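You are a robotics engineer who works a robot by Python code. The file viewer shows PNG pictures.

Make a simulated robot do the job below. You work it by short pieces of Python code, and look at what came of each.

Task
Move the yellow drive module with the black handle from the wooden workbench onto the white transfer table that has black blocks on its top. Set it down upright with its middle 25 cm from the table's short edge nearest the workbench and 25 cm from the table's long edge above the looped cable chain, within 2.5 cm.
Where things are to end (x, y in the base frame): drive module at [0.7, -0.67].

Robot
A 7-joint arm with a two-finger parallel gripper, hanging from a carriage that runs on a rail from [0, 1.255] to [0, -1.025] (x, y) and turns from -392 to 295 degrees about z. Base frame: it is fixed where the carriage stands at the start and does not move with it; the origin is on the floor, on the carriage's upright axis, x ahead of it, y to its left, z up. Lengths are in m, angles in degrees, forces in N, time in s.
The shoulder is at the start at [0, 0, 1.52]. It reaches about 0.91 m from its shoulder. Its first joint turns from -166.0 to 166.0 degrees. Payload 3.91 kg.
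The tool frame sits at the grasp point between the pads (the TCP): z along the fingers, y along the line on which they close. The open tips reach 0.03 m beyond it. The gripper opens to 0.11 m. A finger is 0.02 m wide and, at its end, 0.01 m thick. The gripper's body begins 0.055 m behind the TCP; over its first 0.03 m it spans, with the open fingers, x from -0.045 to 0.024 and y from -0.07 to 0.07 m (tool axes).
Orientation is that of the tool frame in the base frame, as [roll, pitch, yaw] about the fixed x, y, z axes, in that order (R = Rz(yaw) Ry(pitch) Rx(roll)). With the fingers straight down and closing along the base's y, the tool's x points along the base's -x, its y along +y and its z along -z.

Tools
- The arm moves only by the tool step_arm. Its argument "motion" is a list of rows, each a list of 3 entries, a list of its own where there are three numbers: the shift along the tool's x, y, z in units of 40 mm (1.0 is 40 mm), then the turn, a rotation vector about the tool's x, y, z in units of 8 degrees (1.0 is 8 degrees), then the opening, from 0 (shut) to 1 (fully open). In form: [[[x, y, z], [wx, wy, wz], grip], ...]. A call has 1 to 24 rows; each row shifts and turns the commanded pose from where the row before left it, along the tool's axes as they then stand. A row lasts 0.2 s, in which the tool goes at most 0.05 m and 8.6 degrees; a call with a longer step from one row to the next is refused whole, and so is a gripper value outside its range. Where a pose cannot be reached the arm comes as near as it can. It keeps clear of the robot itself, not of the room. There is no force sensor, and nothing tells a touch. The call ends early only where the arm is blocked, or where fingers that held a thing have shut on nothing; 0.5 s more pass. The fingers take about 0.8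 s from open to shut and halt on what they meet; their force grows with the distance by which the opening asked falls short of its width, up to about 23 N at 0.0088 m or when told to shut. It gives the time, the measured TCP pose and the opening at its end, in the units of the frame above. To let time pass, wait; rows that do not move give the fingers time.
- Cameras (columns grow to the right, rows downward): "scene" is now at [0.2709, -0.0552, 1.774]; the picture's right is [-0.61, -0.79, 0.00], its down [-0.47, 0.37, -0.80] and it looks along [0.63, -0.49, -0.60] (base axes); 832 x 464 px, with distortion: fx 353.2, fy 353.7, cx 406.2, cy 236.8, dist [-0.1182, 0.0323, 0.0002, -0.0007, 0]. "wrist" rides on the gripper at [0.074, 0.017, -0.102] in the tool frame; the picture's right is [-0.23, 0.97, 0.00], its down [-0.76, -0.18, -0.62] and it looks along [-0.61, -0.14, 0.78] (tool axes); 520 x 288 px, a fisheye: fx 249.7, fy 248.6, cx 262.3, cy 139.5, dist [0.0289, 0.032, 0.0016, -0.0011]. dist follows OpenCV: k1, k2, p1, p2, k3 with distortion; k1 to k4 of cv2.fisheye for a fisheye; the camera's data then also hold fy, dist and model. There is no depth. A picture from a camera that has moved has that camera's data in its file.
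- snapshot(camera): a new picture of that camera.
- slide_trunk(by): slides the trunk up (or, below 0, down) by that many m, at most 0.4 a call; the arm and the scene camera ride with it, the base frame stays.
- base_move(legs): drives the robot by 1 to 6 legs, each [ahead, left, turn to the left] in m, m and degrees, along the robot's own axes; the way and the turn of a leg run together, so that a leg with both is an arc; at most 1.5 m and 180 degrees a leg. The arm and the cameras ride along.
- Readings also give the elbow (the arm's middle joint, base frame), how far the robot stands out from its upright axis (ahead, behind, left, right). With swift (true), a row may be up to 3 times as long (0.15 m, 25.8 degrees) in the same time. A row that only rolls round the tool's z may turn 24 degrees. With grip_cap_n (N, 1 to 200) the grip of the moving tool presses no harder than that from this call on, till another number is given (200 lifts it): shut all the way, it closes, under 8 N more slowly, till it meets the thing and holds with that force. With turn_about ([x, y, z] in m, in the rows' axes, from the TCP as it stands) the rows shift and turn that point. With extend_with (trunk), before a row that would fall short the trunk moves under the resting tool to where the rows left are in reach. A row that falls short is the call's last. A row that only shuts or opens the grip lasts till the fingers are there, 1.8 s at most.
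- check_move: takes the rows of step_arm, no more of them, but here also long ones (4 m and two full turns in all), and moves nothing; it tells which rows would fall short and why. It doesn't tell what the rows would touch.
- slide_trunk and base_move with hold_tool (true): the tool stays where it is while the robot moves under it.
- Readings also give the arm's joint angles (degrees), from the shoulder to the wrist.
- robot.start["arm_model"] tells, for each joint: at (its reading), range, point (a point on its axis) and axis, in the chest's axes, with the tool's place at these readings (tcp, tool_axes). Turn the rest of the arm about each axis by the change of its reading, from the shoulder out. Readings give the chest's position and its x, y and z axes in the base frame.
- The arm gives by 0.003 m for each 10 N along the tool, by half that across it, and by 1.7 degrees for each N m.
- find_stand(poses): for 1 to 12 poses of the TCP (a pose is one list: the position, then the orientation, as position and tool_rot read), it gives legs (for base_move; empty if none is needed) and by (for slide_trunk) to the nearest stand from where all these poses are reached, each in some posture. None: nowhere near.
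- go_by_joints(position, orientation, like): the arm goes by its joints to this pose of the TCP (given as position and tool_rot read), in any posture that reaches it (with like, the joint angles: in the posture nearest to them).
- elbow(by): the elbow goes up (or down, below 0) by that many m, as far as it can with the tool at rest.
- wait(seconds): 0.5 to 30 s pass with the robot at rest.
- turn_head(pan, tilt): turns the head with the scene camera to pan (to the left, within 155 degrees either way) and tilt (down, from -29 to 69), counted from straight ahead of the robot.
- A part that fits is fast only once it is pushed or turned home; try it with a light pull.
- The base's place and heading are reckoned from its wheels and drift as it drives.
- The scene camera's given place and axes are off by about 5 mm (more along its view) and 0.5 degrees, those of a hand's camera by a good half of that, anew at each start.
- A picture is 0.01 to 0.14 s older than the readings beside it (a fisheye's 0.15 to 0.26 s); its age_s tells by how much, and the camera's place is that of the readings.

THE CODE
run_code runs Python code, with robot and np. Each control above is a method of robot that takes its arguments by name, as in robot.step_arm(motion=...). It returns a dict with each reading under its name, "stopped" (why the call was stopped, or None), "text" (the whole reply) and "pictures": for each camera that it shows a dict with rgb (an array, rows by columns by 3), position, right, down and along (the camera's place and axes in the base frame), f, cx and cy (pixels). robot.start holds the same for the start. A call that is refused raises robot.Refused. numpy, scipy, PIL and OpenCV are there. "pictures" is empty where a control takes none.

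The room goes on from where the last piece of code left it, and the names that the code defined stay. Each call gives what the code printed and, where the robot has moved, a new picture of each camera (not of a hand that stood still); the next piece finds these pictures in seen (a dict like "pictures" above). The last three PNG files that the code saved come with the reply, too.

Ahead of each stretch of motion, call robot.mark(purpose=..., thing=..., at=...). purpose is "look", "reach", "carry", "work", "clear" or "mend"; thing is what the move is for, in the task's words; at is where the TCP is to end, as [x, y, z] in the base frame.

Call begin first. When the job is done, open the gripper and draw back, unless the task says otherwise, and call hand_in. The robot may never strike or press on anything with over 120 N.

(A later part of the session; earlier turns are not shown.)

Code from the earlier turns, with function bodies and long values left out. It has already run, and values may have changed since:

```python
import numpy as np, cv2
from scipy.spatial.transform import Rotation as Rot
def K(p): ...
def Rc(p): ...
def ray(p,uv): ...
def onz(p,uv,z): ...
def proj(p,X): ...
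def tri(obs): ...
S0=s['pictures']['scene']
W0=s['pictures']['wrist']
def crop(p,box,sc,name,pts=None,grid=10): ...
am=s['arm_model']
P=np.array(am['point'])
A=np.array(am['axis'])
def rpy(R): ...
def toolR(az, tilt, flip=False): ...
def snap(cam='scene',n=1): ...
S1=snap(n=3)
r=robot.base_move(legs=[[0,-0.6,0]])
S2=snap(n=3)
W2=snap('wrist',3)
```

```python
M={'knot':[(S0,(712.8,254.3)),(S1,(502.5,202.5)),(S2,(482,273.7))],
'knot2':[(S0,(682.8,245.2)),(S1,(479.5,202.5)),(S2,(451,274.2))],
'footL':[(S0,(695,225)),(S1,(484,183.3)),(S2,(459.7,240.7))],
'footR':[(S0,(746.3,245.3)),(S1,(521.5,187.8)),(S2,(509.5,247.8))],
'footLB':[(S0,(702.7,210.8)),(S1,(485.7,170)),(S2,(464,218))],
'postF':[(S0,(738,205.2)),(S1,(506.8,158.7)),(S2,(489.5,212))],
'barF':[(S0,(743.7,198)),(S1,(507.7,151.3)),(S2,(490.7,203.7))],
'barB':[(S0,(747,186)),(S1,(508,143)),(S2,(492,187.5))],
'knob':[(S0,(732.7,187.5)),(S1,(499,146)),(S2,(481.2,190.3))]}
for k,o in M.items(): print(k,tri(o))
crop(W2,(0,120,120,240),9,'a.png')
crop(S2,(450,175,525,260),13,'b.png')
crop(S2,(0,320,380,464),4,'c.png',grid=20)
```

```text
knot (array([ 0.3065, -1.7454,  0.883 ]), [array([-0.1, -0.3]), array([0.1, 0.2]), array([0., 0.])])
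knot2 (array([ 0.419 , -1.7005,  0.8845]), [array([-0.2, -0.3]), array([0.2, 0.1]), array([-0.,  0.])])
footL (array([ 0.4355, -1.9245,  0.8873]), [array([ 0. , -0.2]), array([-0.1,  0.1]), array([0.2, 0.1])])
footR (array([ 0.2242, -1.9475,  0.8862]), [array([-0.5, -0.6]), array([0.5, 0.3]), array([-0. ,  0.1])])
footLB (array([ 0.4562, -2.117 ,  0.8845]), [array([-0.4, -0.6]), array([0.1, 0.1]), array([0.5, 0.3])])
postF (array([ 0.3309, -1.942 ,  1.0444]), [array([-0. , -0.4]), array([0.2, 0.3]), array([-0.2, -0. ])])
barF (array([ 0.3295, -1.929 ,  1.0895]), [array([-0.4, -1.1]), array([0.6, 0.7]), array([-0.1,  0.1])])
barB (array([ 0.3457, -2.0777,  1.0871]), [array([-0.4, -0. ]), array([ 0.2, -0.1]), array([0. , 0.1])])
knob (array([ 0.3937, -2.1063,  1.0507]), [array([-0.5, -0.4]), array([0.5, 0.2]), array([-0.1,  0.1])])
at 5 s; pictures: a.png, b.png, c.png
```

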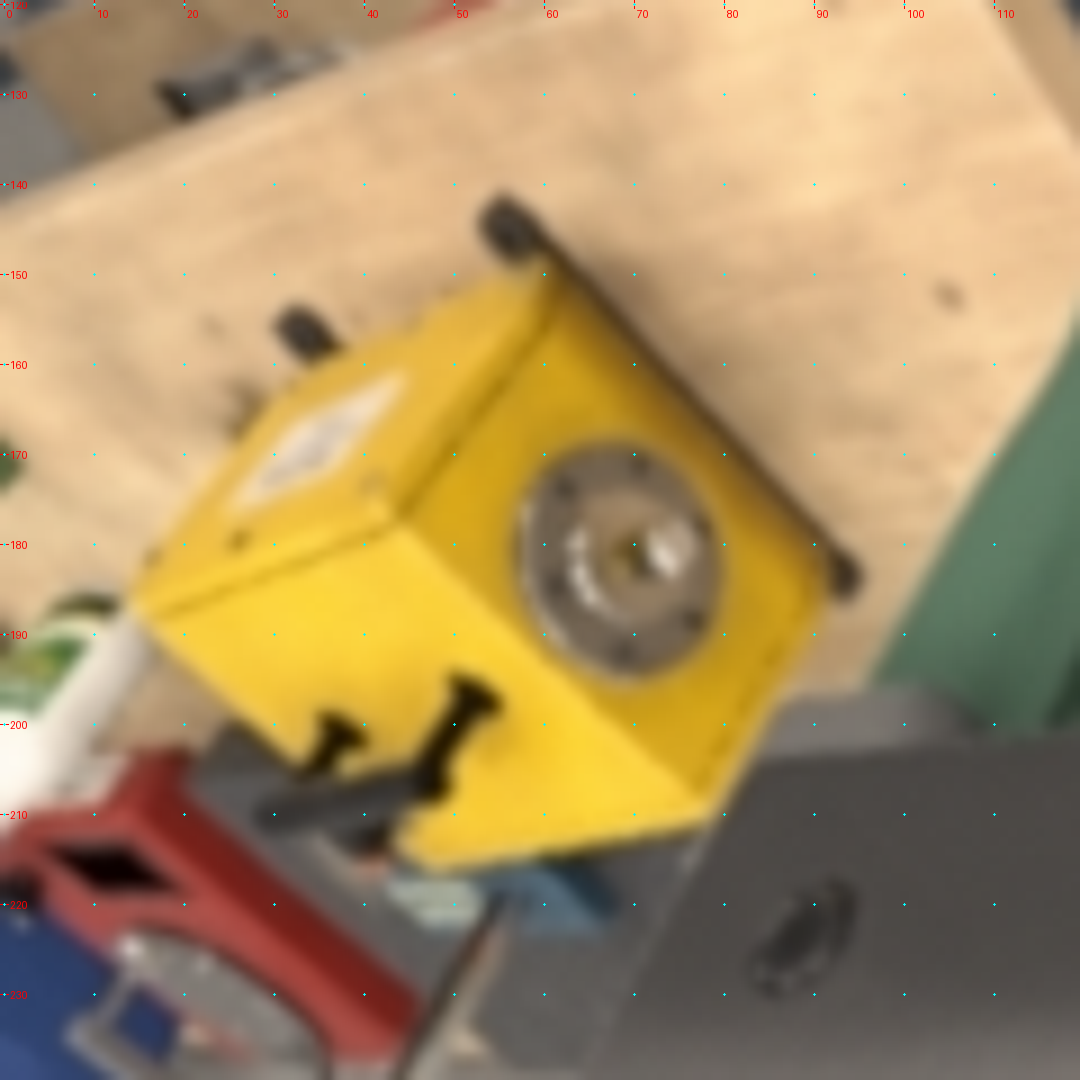

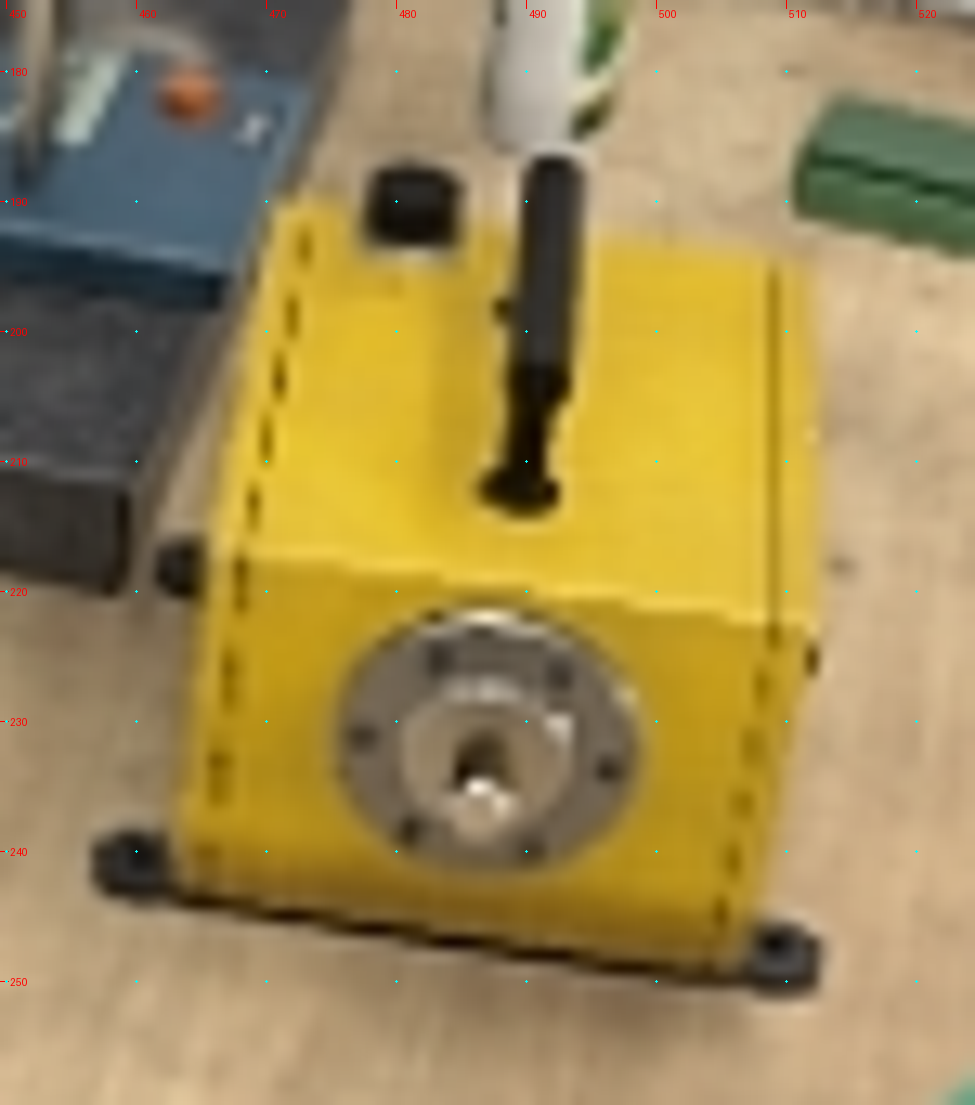

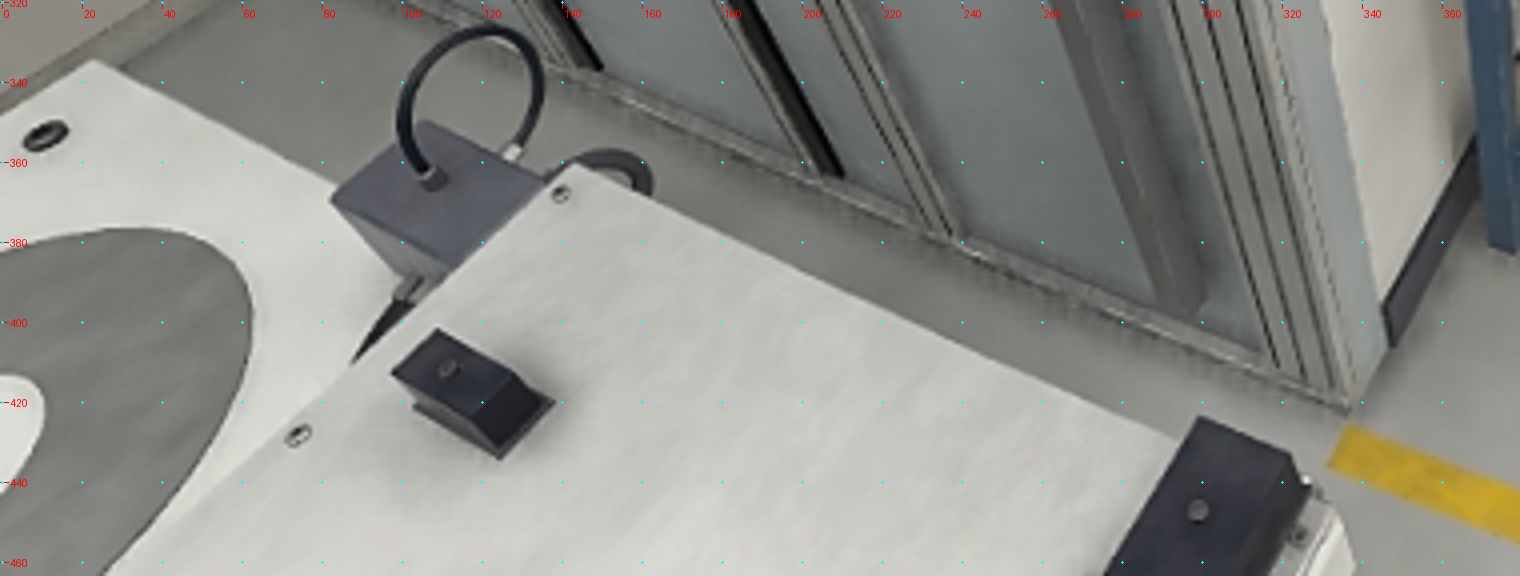

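```python
print('tbl far corner',tri([(S0,(472,210)),(S1,(288.5,229.5)),(S2,(143,360))]))
print('tbl screw',tri([(S0,(471.3,213)),(S1,(288.3,232.5)),(S2,(139.7,367.7))]))
print('blk screw',tri([(S0,(590,275.5)),(S1,(411.3,253.3)),(S2,(299,447))]))
for k,uv in {'knot':(105,152.3),'footL':(93,183.3),'footR':(56,144.5),'postF':(52,197),'barF':(47.3,206),'barB':(29.5,210)}.items():
    print(k,tri([M[k][2],(W2,uv)]))
crop(S0,(540,240,630,330),10,'a.png');crop(S1,(370,230,450,310),11,'b.png')
```

```text
tbl far corner (array([ 0.978 , -0.9083,  1.0879]), [array([-0.2, -0.8]), array([-0.2,  0. ]), array([1. , 0.9])])
tbl screw (array([ 0.9641, -0.8892,  1.0901]), [array([-0.3, -0.9]), array([-0. ,  0.1]), array([1. , 0.9])])
blk screw (array([ 0.502 , -0.8707,  1.1332]), [array([-0. , -0.9]), array([0.2, 0.7]), array([0.2, 0.1])])
knot (array([ 0.308 , -1.7658,  0.8714]), [array([ 0.2, -1. ]), array([ 0.8, -0.7])])
footL (array([ 0.4379, -1.9376,  0.8821]), [array([ 0.2, -0.7]), array([ 0.6, -0.5])])
footR (array([ 0.2235, -1.9795,  0.8701]), [array([ 0.3, -1.1]), array([ 1. , -0.7])])
postF (array([ 0.3295, -1.957 ,  1.0438]), [array([ 0.7, -1.6]), array([ 1.7, -1. ])])
barF (array([ 0.3291, -1.9488,  1.0864]), [array([ 0.7, -1.5]), array([ 1.6, -1. ])])
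barB (array([ 0.3449, -2.0969,  1.0855]), [array([ 0.8, -1.5]), array([ 1.6, -0.9])])
at 5 s; pictures: a.png, b.png
```

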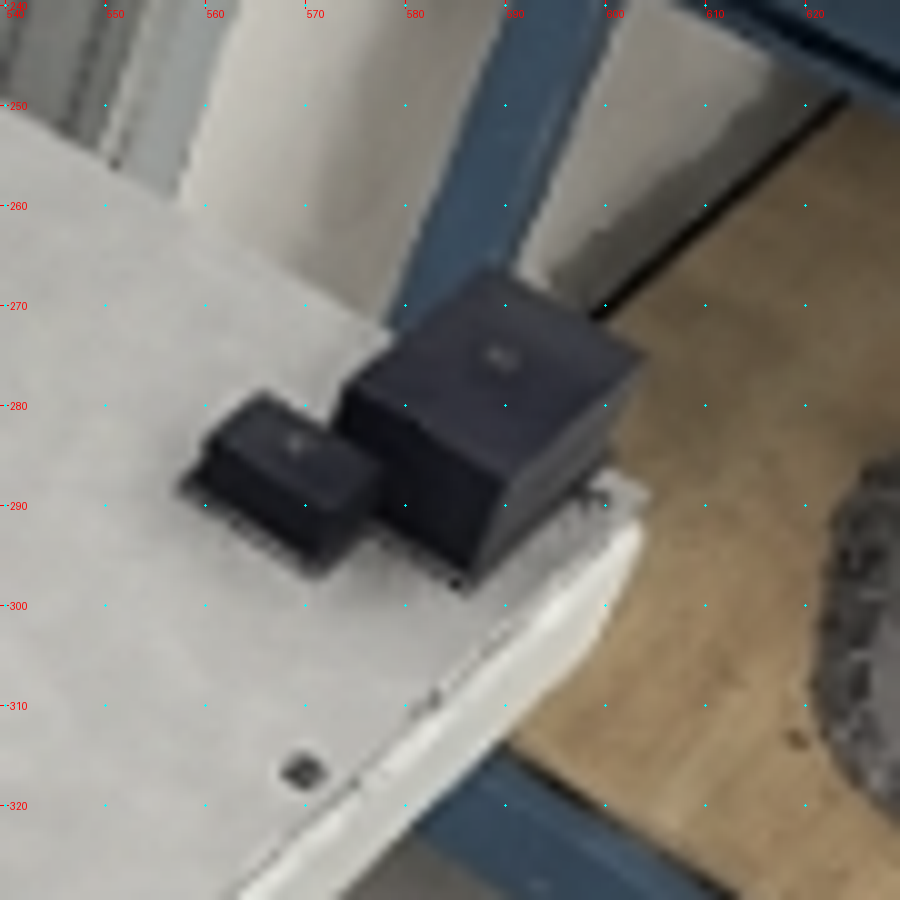

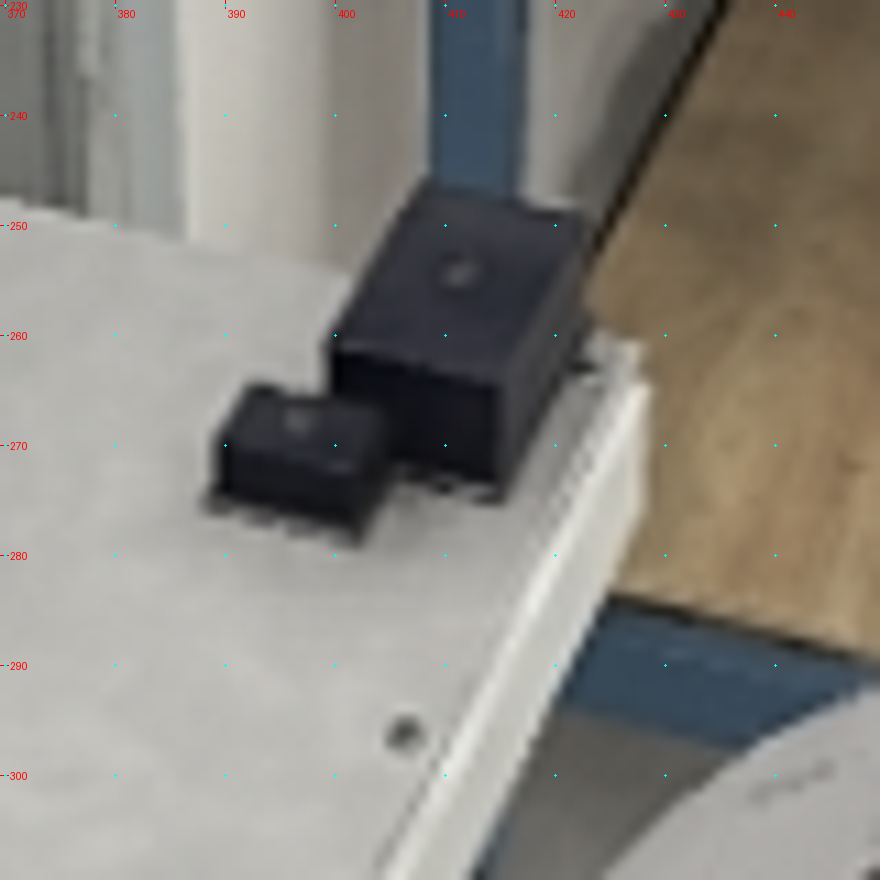

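```python
import warnings; warnings.filterwarnings('ignore')
for pt in ([0.338,-2.01,1.088],[0.33,-1.95,1.088],[0.325,-1.87,0.97],[0.31,-1.85,1.088],[0.30,-1.83,1.088]):
    for t in (60,75,88):
      for fl in (False,True):
        r=robot.find_stand(poses=[pt+rpy(toolR(-71,t,fl))]); print(pt,t,fl,r['legs'],r['by'])
print(r['text'])
```

```text
[0.338, -2.01, 1.088] 60 False None None
[0.338, -2.01, 1.088] 60 True None None
[0.338, -2.01, 1.088] 75 False None None
[0.338, -2.01, 1.088] 75 True None None
[0.338, -2.01, 1.088] 88 False None None
[0.338, -2.01, 1.088] 88 True None None
[0.33, -1.95, 1.088] 60 False None None
[0.33, -1.95, 1.088] 60 True None None
[0.33, -1.95, 1.088] 75 False None None
[0.33, -1.95, 1.088] 75 True None None
[0.33, -1.95, 1.088] 88 False None None
[0.33, -1.95, 1.088] 88 True None None
[0.325, -1.87, 0.97] 60 False None None
[0.325, -1.87, 0.97] 60 True None None
[0.325, -1.87, 0.97] 75 False None None
[0.325, -1.87, 0.97] 75 True None None
[0.325, -1.87, 0.97] 88 False None None
[0.325, -1.87, 0.97] 88 True None None
[0.31, -1.85, 1.088] 60 False None None
[0.31, -1.85, 1.088] 60 True None None
[0.31, -1.85, 1.088] 75 False None None
[0.31, -1.85, 1.088] 75 True None None
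[0.31, -1.85, 1.088] 88 False None None
[0.31, -1.85, 1.088] 88 True None None
[0.3, -1.83, 1.088] 60 False None None
[0.3, -1.83, 1.088] 60 True None None
[0.3, -1.83, 1.088] 75 False [[0.0012, -0.4292, 0.0]] -0.4
[0.3, -1.83, 1.088] 75 True [[0.0012, -0.4292, 0.0]] -0.4
[0.3, -1.83, 1.088] 88 False [[0.0012, -0.4292, 0.0]] -0.4
[0.3, -1.83, 1.088] 88 True [[0.0012, -0.4292, 0.0]] -0.4
legs: [[0.0012, -0.4292, 0.0]]
by: -0.4
at 5 s; pictures: scene, wrist
```

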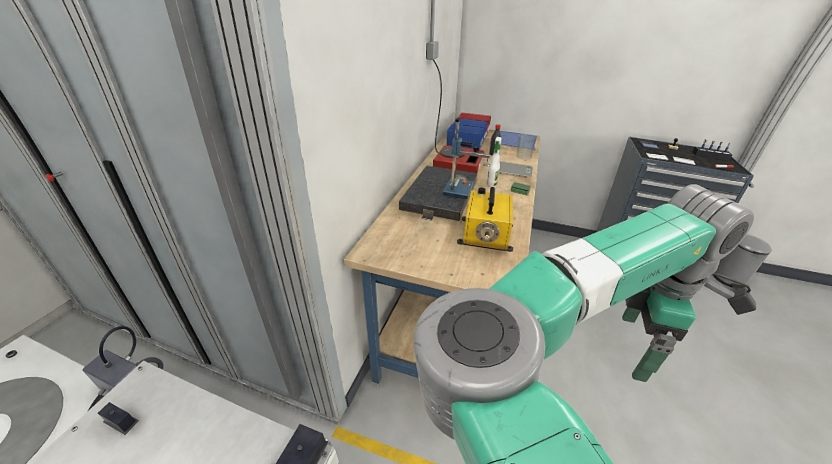

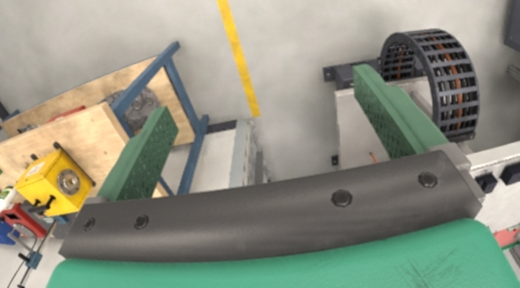

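```python
robot.mark(purpose="look",thing="wooden workbench and yellow drive module",at=[0.001,-1.117,1.361])
L=[]
for i,(pa,ti) in enumerate([(-155,22),(50,22),(125,22)]):
    r=robot.turn_head(pan=pa,tilt=ti); p=snap(n=2);L.append(p)
    crop(p,(0,0,832,464),2,f'l{i}.png',grid=0)
print(r['text'])
```

```text
clock: 12.1
position: [0.0009, -1.1177, 1.3615]
tool_rot: [180.0, 0.0, 179.8]
gripper_width: 0.1102
joint angles: [43.4, 89.6, 82.7, 95.2, -90.2, -97.3, -138.6]
elbow: [0.231, -0.8654, 1.5238]
trunk travel left (down, up): [-0.442, 0.138]
robot x, y, heading: [0.0002, -0.5902, -0.1]
stands out: [0.308, 0.1, 0.134, 0.595]
chest position: [-0.0003, -0.593, 1.5205]
chest axes: [[1.0, -0.003, 0.0], [0.003, 1.0, 0.0], [0.0, 0.0, 1.0]]
head pan, tilt: [124.9, 22.1]
at 12 s; pictures: scene, wrist, l0.png, l1.png, l2.png
```

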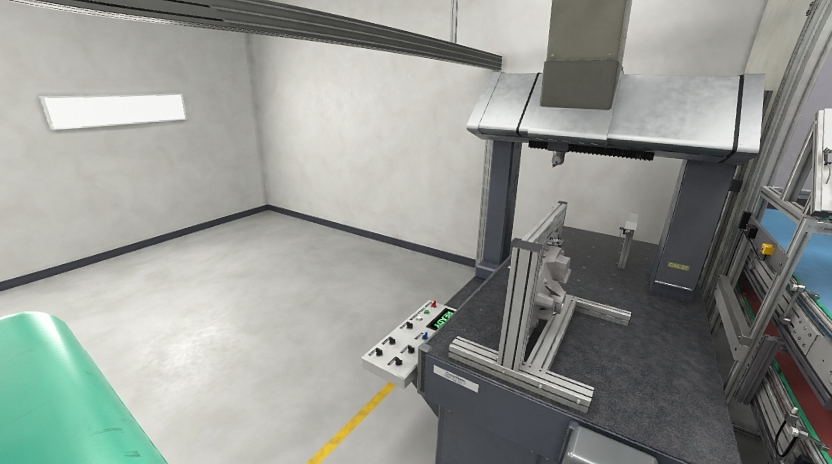

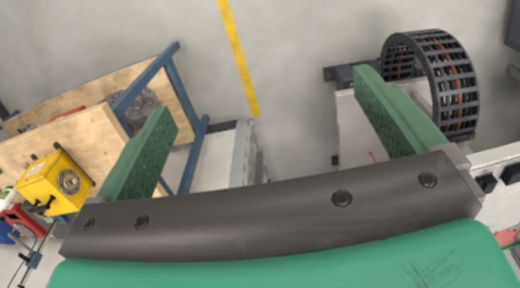

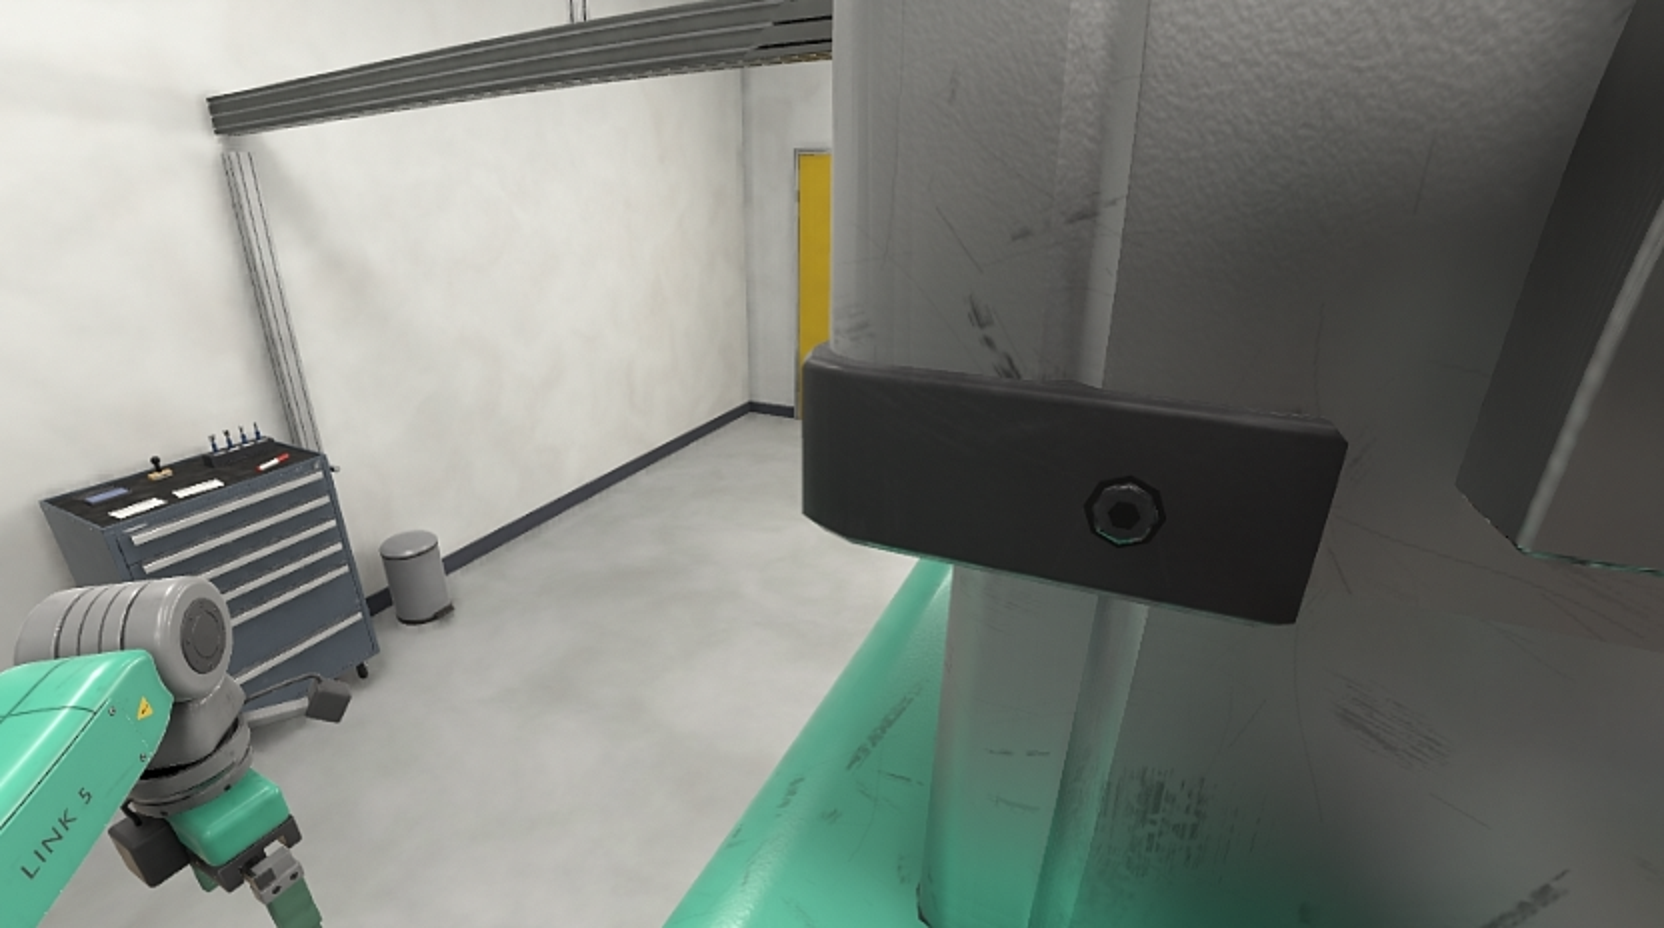

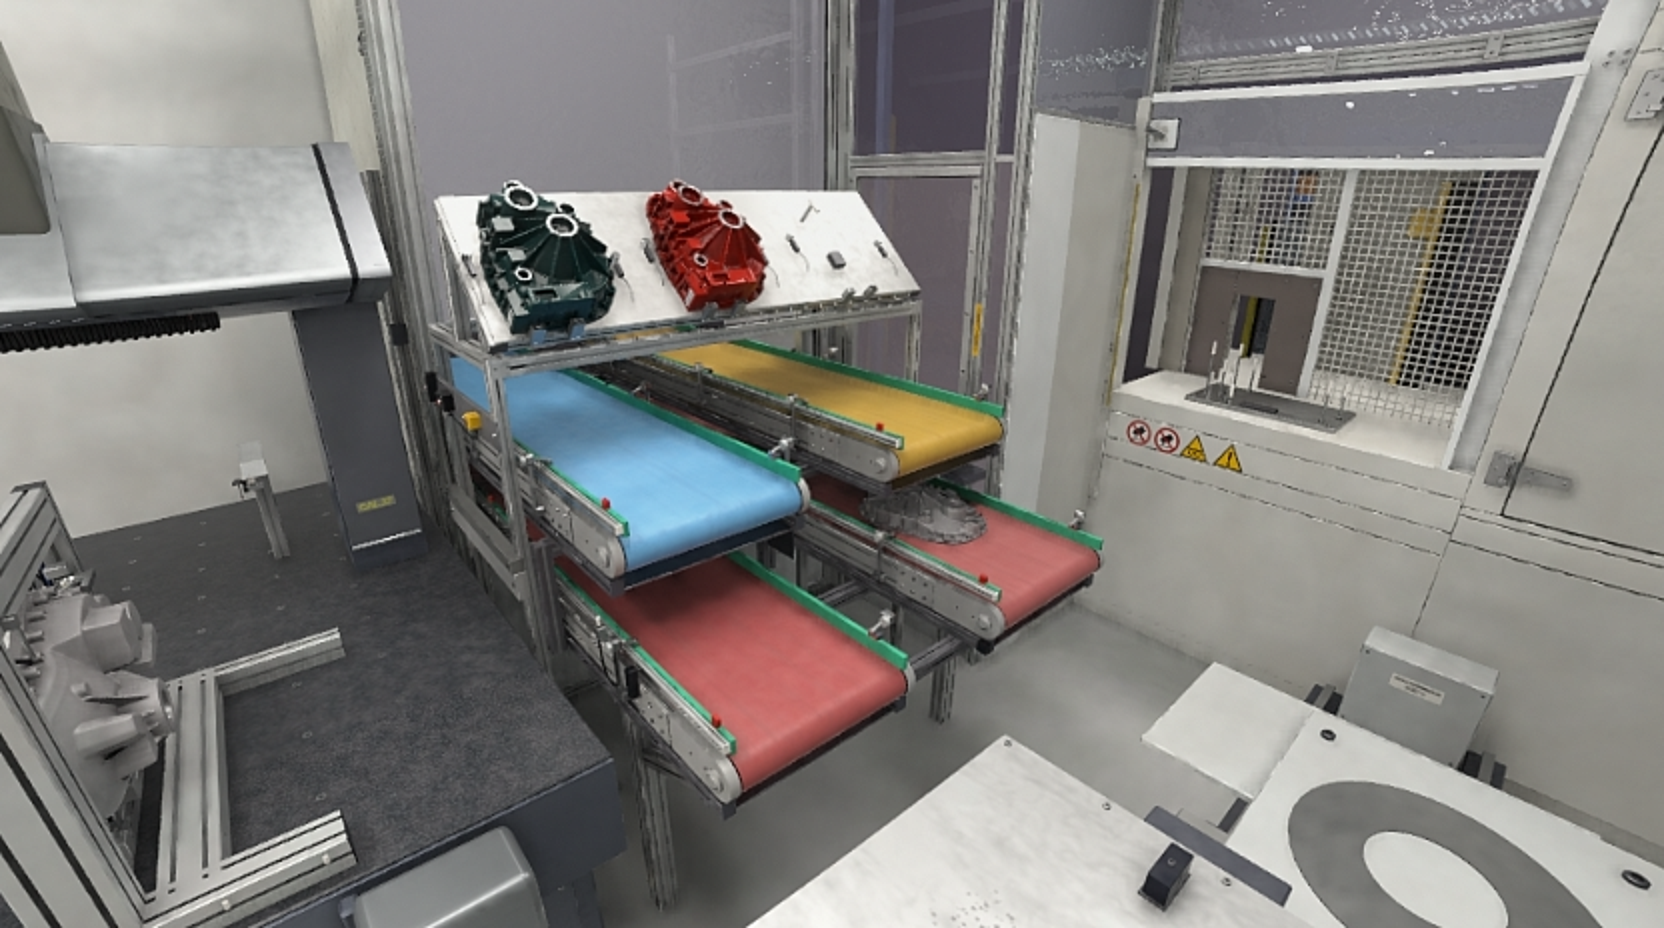

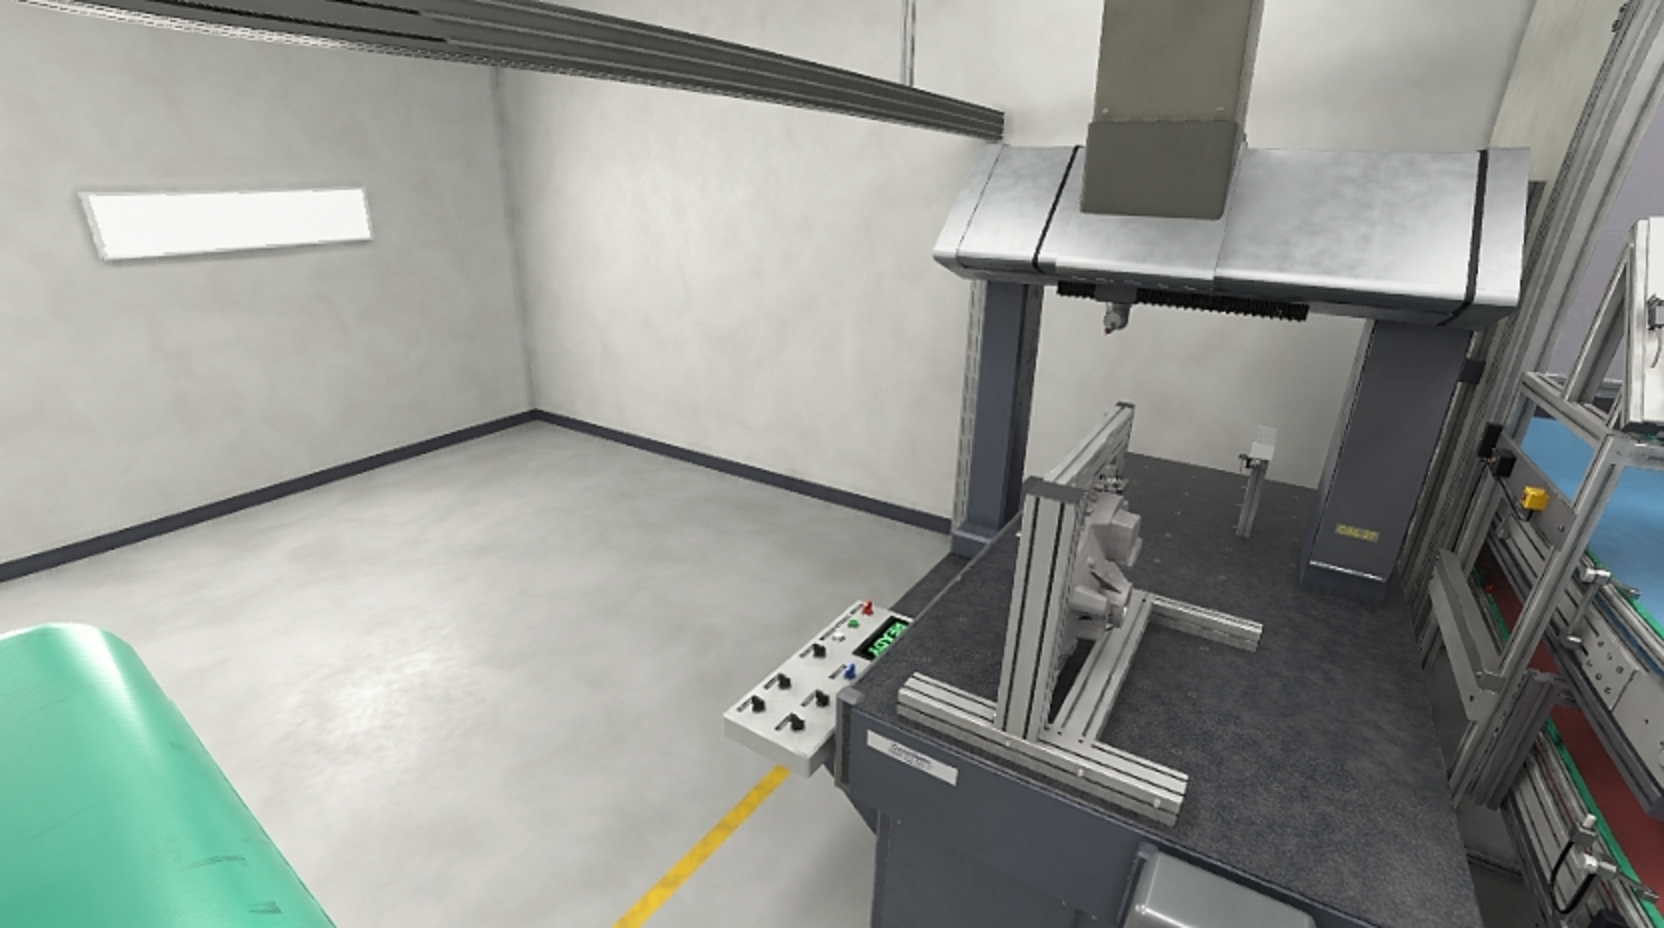

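```python
from scipy.optimize import least_squares
Q0=np.array(am['at']);RNG=np.array(am['range']);T0=np.array(am['tcp']);R0=np.array(am['tool_axes']).T
A=A/np.linalg.norm(A,axis=1)[:,None]
def fk(q,all=False):
    R=np.eye(3);t=np.zeros(3);pts=[]
    for i in range(7):
        pts.append(R@P[i]+t)
        Ri=Rot.from_rotvec(A[i]*np.radians(q[i]-Q0[i])).as_matrix()
        t=t+R@(P[i]-Ri@P[i]);R=R@Ri
    if all: return R@T0+t,R@R0,np.array(pts)
    return R@T0+t,R@R0
for q4 in (2,8,12,16,20,25,30):
    q=Q0.copy();q[3]=q4;print(q4,np.linalg.norm(fk(q,True)[2][5]))
print('tip',tri([(S0,(730,224.5)),(S2,(486.5,237)),(W2,(75.2,181.2))]),tri([(S2,(486.5,237)),(W2,(75.2,181.2))]))
print('flange',tri([(S0,(730,221.5)),(S1,(505,173)),(S2,(487,231.3))]),tri([(S2,(487,231.3)),(W2,(68.5,182))]))
print('edge',onz(S2,[(488,220)],1.04),onz(S2,[(343,259),(450,284)],0.877),onz(S1,[(533,218)],0.877))
crop(S0,(710,205,750,240),24,'a.png',grid=5);crop(S2,(470,215,505,250),24,'b.png',grid=5);crop(W2,(50,163,90,200),24,'c.png',grid=5)
```

```text
2 0.7012047716341244
8 0.7035333630266669
12 0.7040149037669388
16 0.7036389243190153
20 0.7024058830986852
25 0.6996617281555316
30 0.6955860672956375
tip (array([ 0.3167, -1.8478,  0.9912]), [array([-0.4, -0.7]), array([ 0.9, -1.1]), array([ 1.4, -1.3])]) (array([ 0.3189, -1.851 ,  0.9904]), [array([ 0.5, -1.4]), array([ 1.4, -1. ])])
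flange (array([ 0.3241, -1.8893,  0.9845]), [array([-0.6, -0.5]), array([0.5, 0.2]), array([0. , 0.1])]) (array([ 0.3243, -1.9025,  0.9829]), [array([ 0.4, -1.3]), array([ 1.2, -0.8])])
edge [ 0.3269 -1.8861  1.04  ] [[ 0.8587 -1.6504  0.877 ]
 [ 0.4104 -1.6538  0.877 ]] [ 0.1453 -1.6564  0.877 ]
at 12 s; pictures: a.png, b.png, c.png
```

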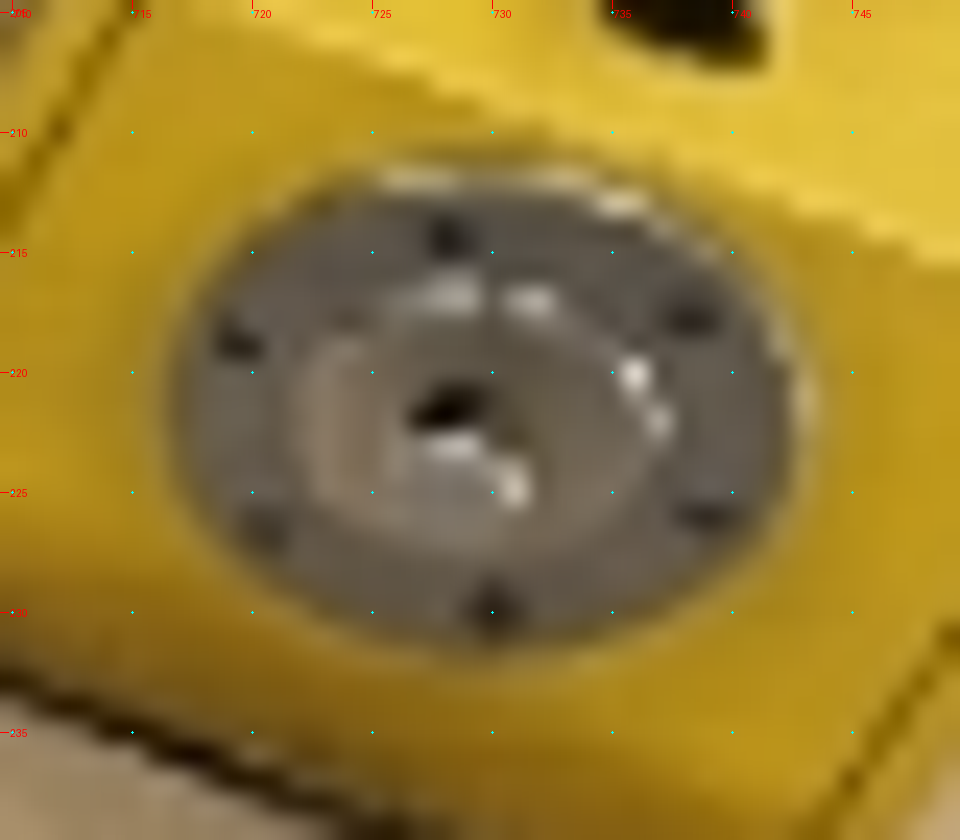

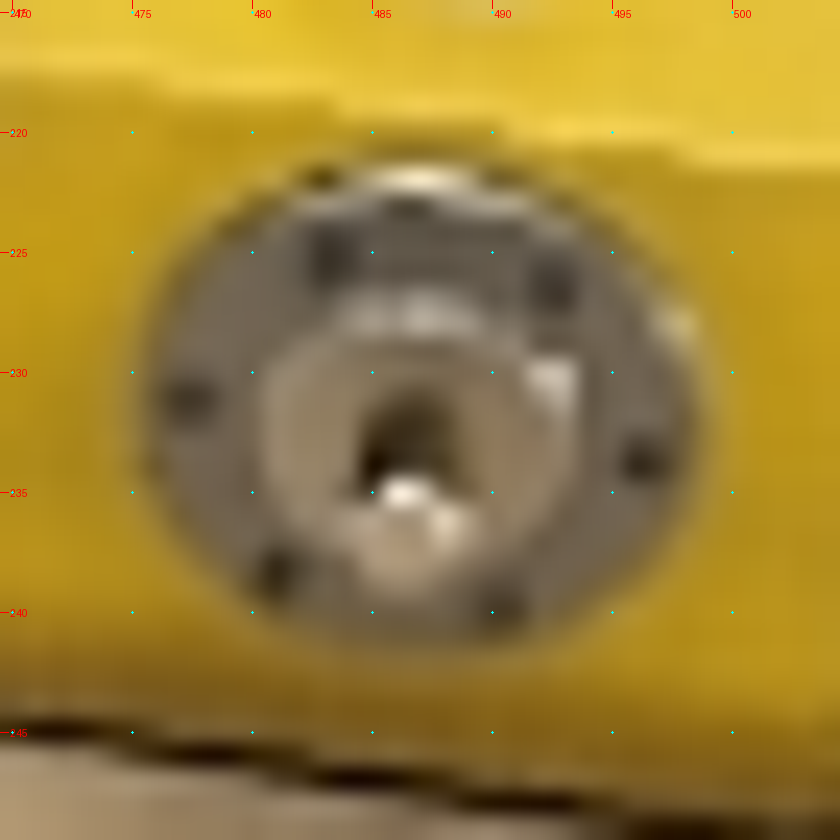

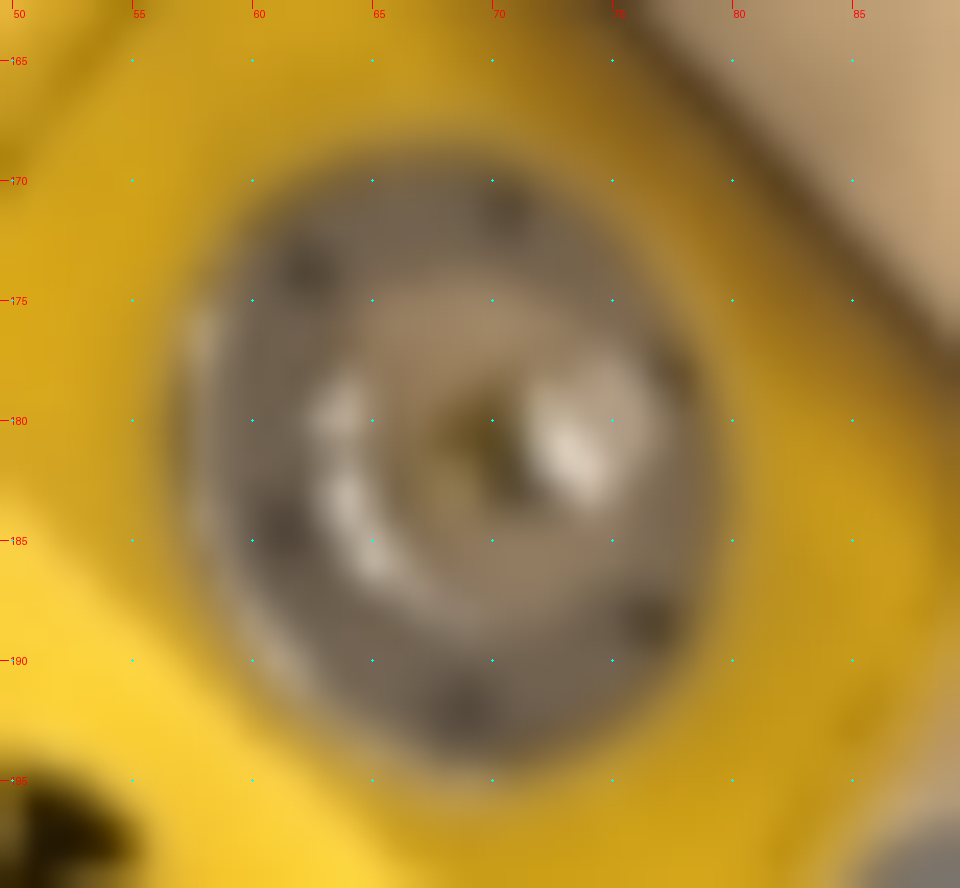

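```python
from scipy.spatial.transform import Slerp
def ik(p,R,q0,w=2e-4):
    def f(q):
        pp,RR=fk(q);return np.r_[pp-p,0.3*Rot.from_matrix(RR@R.T).as_rotvec(),w*np.radians(q-q0)*10]
    r=least_squares(f,np.clip(q0,RNG[:,0]+.01,RNG[:,1]-.01),bounds=(RNG[:,0],RNG[:,1]));return r.x,np.linalg.norm(r.fun[:6])
def sideR(az,pitch=0):
    a=np.radians(az);t=np.radians(pitch)
    z=np.array([np.cos(a)*np.cos(t),np.sin(a)*np.cos(t),-np.sin(t)]);x=np.array([np.sin(a),-np.cos(a),0])
    return np.array([x,np.cross(z,x),z]).T
def simpath(q,wps,n=10,show=2):
    p0,Ra=fk(q)
    for p1,Rb in wps:
        sl=Slerp([0,1],Rot.from_matrix([Ra,Rb]))
        for i in range(1,n+1):
            q,e=ik(p0+(np.array(p1)-p0)*i/n,sl(i/n).as_matrix(),q)
            if i%show==0: print(i,q.round(0),round(e,4),'elbow',fk(q,True)[2][3].round(2))
        p0,Ra=np.array(p1),Rb;print()
    return q
print(sideR(-69))
q=simpath(Q0,[([0.262,-0.68,-0.10],sideR(-69)),([0.318,-0.827,-0.135],sideR(-69)),([0.29,-0.58,-0.135],sideR(-69))])
```

```text
[[-0.9336 -0.      0.3584]
 [-0.3584  0.     -0.9336]
 [ 0.     -1.     -0.    ]]
2 [  35.   90.   83.  102.  -76.  -88. -140.] 0.0 elbow [ 0.27 -0.24  0.01]
4 [  29.   88.   84.  107.  -59.  -78. -144.] 0.0 elbow [ 0.29 -0.2  -0.01]
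6 [  23.   84.   86.  108.  -38.  -67. -150.] 0.0 elbow [ 0.31 -0.18 -0.03]
8 [  21.   77.   87.  104.  -14.  -57. -157.] 0.0 elbow [ 0.31 -0.16 -0.08]
10 [  22.   66.   82.   94.   14.  -44. -167.] 0.0 elbow [ 0.29 -0.16 -0.14]

2 [  27.   67.   81.   85.   16.  -40. -169.] 0.0 elbow [ 0.28 -0.18 -0.13]
4 [  32.   68.   79.   76.   18.  -36. -172.] 0.0 elbow [ 0.26 -0.21 -0.13]
6 [  38.   67.   74.   65.   20.  -30. -172.] 0.0 elbow [ 0.24 -0.23 -0.13]
8 [  45.   67.   66.   52.   25.  -23. -172.] 0.0 elbow [ 0.21 -0.26 -0.13]
10 [  59.   67.   42.   31.   44.  -10. -172.] 0.0001 elbow [ 0.16 -0.3  -0.11]

2 [  43.   61.   58.   59.   22.  -22. -159.] 0.0 elbow [ 0.21 -0.24 -0.16]
4 [  33.   56.   63.   75.   17.  -29. -154.] 0.0 elbow [ 0.24 -0.19 -0.18]
6 [  24.   52.   68.   88.   14.  -33. -150.] 0.0 elbow [ 0.25 -0.15 -0.21]
8 [  15.   49.   73.  100.   12.  -37. -146.] 0.0 elbow [ 0.26 -0.11 -0.23]
10 [   5.   46.   78.  110.   11.  -39. -143.] 0.0 elbow [ 0.26 -0.06 -0.24]
at 12 s; pictures: none, as the robot has not moved
```

```python
q=simpath(Q0,[([0.29,-0.68,-0.08],toolR(-82,72)),([0.318,-0.827,-0.135],toolR(-82,74)),([0.28,-0.59,-0.135],toolR(-82,74)),([0.27,-0.54,-0.1],toolR(-82,70)),([0.28,-0.6,0.04],toolR(-82,50)),([0.30,-0.76,-0.03],toolR(-82,38))])
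def pose(r): return np.array(r['position']),Rot.from_euler('xyz',r['tool_rot'],degrees=True).as_matrix()
def rows_from(p,R,seq):
    rows=[]
    for p1,R1,g in seq:
        rows.append([(R.T@(np.array(p1)-p)/0.04).tolist(),(np.degrees(Rot.from_matrix(R.T@R1).as_rotvec())/8).tolist(),float(g)]);p,R=np.array(p1),R1
    return rows
def line(p,R,p1,R1,g0,g1,n,ease=True):
    sl=Slerp([0,1],Rot.from_matrix([R,R1]));out=[]
    for i in range(1,n+1):
        t=i/n
        if ease:t=0.5*t+0.5*(3*t*t-2*t**3)
        out.append((p+(np.array(p1)-p)*t,sl(min(t,1)).as_matrix(),g0+(g1-g0)*t))
    return out
st=robot.snapshot(camera='wrist');print(st.keys())
p,R=np.array([0.0009,-1.1177,1.3615]),Rot.from_euler('xyz',[180,0,179.8],degrees=True).as_matrix()
print(robot.check_move(motion=rows_from(p,R,line(p,R,[0.29,-0.593-0.68,1.44],toolR(-82,72),1,0.55,18)))['text'])
```

```text
2 [  33.   86.   78.   97.  -85.  -87. -146.] 0.0 elbow [ 0.28 -0.23 -0.02]
4 [  26.   80.   74.   98.  -78.  -76. -155.] 0.0 elbow [ 0.3  -0.19 -0.05]
6 [  22.   74.   70.   97.  -68.  -65. -167.] 0.0 elbow [ 0.31 -0.16 -0.09]
8 [  29.   57.   50.   94.  -48.  -65. -172.] 0.0 elbow [ 0.26 -0.18 -0.17]
10 [  51.   46.   16.   89.  -26.  -61. -172.] 0.0 elbow [ 0.17 -0.22 -0.22]

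2 [  52.   49.   16.   81.  -26.  -56. -171.] 0.0 elbow [ 0.17 -0.24 -0.21]
4 [  54.   52.   16.   72.  -27.  -50. -169.] 0.0 elbow [ 0.17 -0.25 -0.19]
6 [  56.   56.   16.   61.  -29.  -43. -166.] 0.0 elbow [ 0.17 -0.27 -0.17]
8 [  58.   62.   16.   48.  -33.  -36. -162.] 0.0 elbow [ 0.16 -0.29 -0.14]
10 [  62.   72.   14.   25.  -45.  -26. -147.] 0.0001 elbow [ 0.15 -0.31 -0.08]

2 [  58.   56.   13.   56.  -31.  -39. -162.] 0.0 elbow [ 0.16 -0.27 -0.17]
4 [  55.   48.   13.   73.  -28.  -47. -165.] 0.0 elbow [ 0.16 -0.24 -0.21]
6 [  53.   40.   13.   86.  -27.  -53. -166.] 0.0 elbow [ 0.15 -0.21 -0.25]
8 [  50.   34.   13.   97.  -27.  -58. -166.] 0.0 elbow [ 0.14 -0.18 -0.27]
10 [  48.   28.   12.  107.  -27.  -63. -166.] 0.0 elbow [ 0.13 -0.15 -0.3 ]

2 [  47.   28.   12.  110.  -27.  -66. -167.] 0.0 elbow [ 0.13 -0.15 -0.3 ]
4 [  47.   28.   12.  112.  -27.  -69. -167.] 0.0 elbow [ 0.13 -0.15 -0.3 ]
6 [  46.   28.   12.  114.  -27.  -72. -168.] 0.0 elbow [ 0.13 -0.15 -0.3 ]
8 [  46.   29.   12.  116.  -27.  -74. -169.] 0.0 elbow [ 0.14 -0.15 -0.29]
10 [  45.   29.   12.  118.  -27.  -77. -170.] 0.0 elbow [ 0.14 -0.15 -0.29]

2 [  48.   36.   10.  115.  -26.  -84. -172.] 0.0 elbow [ 0.16 -0.18 -0.27]
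4 [  52.   43.    6.  110.  -24.  -92. -172.] 0.0 elbow [ 0.16 -0.21 -0.24]
6 [  55.   50.    4.  105.  -22.  -98. -172.] 0.0 elbow [ 0.17 -0.24 -0.2 ]
8 [  57.   57.    3.   99.  -21. -102. -172.] 0.0 elbow [ 0.17 -0.27 -0.16]
10 [  58.   64.    2.   92.  -19. -106. -172.] 0.0 elbow [ 0.18 -0.29 -0.12]

2 [  59.   66.    3.   83.  -18. -102. -171.] 0.0 elbow [ 0.17 -0.29 -0.11]
4 [  60.   69.    4.   74.  -17.  -98. -171.] 0.0 elbow [ 0.17 -0.3  -0.09]
6 [  61.   73.    5.   62.  -17.  -93. -170.] 0.0 elbow [ 0.17 -0.31 -0.07]
8 [  63.   79.    6.   47.  -16.  -86. -169.] 0.0 elbow [ 0.16 -0.32 -0.03]
10 [  65.   95.    6.   13.  -16.  -70. -164.] 0.0028 elbow [ 0.14 -0.32  0.07]

dict_keys(['stopped', 'text', 'taken', 'pictures'])
every row is in reach
at 12 s; pictures: scene, wrist
```

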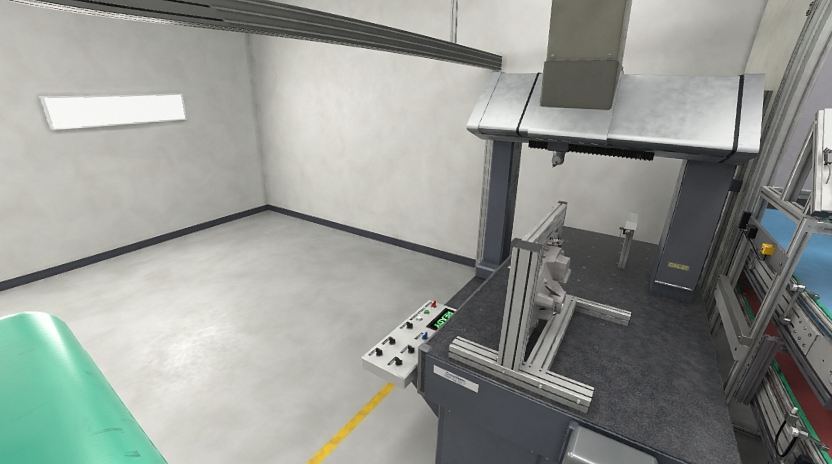

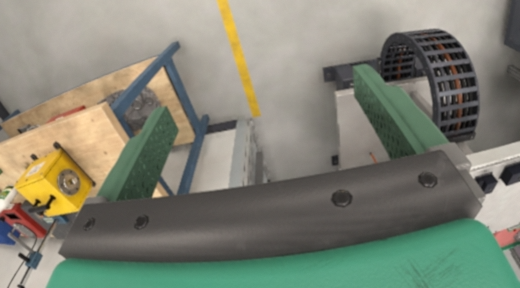

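```python
F=lambda az,t:toolR(az,t,True)
q=simpath(Q0,[([0.295,-0.68,-0.09],F(-82,72)),([0.318,-0.827,-0.135],F(-82,74)),([0.28,-0.59,-0.135],F(-82,74)),([0.27,-0.54,-0.1],F(-82,70)),([0.28,-0.6,0.04],F(-82,50)),([0.30,-0.76,-0.03],F(-82,45))])
print(robot.check_move(motion=rows_from(p,R,line(p,R,[0.295,-0.593-0.68,1.43],F(-82,72),1,0.55,18)))['text'])
print(np.degrees(Rot.from_matrix(R.T@F(-82,72)).magnitude()))
```

```text
2 [  39.   94.   86.   97.  -79.  -93. -122.] 0.0 elbow [ 0.25 -0.25  0.03]
4 [  34.   97.   89.  100.  -67.  -84. -107.] 0.0 elbow [ 0.27 -0.23  0.04]
6 [ 27.  98.  93. 102. -54. -69. -94.] 0.0 elbow [ 0.3  -0.19  0.05]
8 [ 21.  97.  96.  98. -41. -50. -82.] 0.0 elbow [ 0.32 -0.16  0.04]
10 [ 19.  95.  99.  88. -29. -25. -71.] 0.0 elbow [ 0.32 -0.15  0.02]

2 [ 24.  93. 100.  80. -30. -22. -70.] 0.0 elbow [ 0.31 -0.18  0.02]
4 [ 29.  93. 102.  71. -31. -18. -69.] 0.0 elbow [ 0.29 -0.2   0.01]
6 [ 35.  92. 105.  61. -34. -13. -68.] 0.0 elbow [ 0.27 -0.23  0.01]
8 [ 43.  93. 112.  48. -41.  -6. -68.] 0.0 elbow [ 0.24 -0.27  0.  ]
10 [ 57.  93. 139.  25. -45.   8. -90.] 0.0001 elbow [ 0.17 -0.31 -0.01]

2 [ 38.  92. 109.  56. -24. -10. -81.] 0.0 elbow [ 0.26 -0.25 -0.  ]
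4 [ 28.  91. 104.  73. -17. -18. -82.] 0.0 elbow [ 0.3  -0.2  -0.01]
6 [ 20.  90. 102.  86. -14. -23. -82.] 0.0 elbow [ 0.32 -0.15 -0.01]
8 [ 12.  89. 101.  97. -12. -28. -83.] 0.0 elbow [ 0.34 -0.11 -0.01]
10 [  5.  89. 101. 107. -10. -31. -83.] 0.0 elbow [ 0.35 -0.07 -0.01]

2 [  4.  91. 101. 110. -12. -31. -83.] 0.0 elbow [ 0.35 -0.06 -0.  ]
4 [  3.  93. 101. 112. -14. -32. -83.] 0.0 elbow [ 0.35 -0.05  0.01]
6 [  1.  95. 101. 114. -15. -32. -83.] 0.0 elbow [ 0.35 -0.05  0.02]
8 [  0.  97. 101. 116. -17. -32. -84.] 0.0 elbow [ 0.35 -0.04  0.04]
10 [ -1.  99. 101. 118. -19. -33. -84.] 0.0 elbow [ 0.35 -0.03  0.05]

2 [  2. 109. 101. 115. -31. -29. -83.] 0.0 elbow [ 0.34 -0.05  0.11]
4 [  5. 119. 104. 110. -45. -23. -81.] 0.0 elbow [ 0.31 -0.06  0.17]
6 [  7. 124. 104. 105. -69. -22. -62.] 0.0 elbow [ 0.29 -0.07  0.19]
8 [  9. 123. 100.  99. -89. -29. -42.] 0.0 elbow [ 0.29 -0.08  0.19]
10 [ 12. 122.  96.  92. -99. -38. -30.] 0.0 elbow [ 0.29 -0.1   0.19]

2 [ 18. 119.  98.  84. -99. -40. -28.] 0.0 elbow [ 0.29 -0.13  0.17]
4 [  24.  116.  100.   76. -100.  -42.  -24.] 0.0 elbow [ 0.28 -0.17  0.15]
6 [  31.  112.  101.   67. -101.  -44.  -19.] 0.0 elbow [ 0.27 -0.2   0.13]
8 [  38.  108.  101.   55. -102.  -46.  -12.] 0.0 elbow [ 0.25 -0.24  0.1 ]
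10 [  47.  104.  100.   38. -104.  -50.   -3.] 0.0 elbow [ 0.21 -0.28  0.08]

every row is in reach
104.60416207113015
at 12 s; pictures: scene, wrist
```

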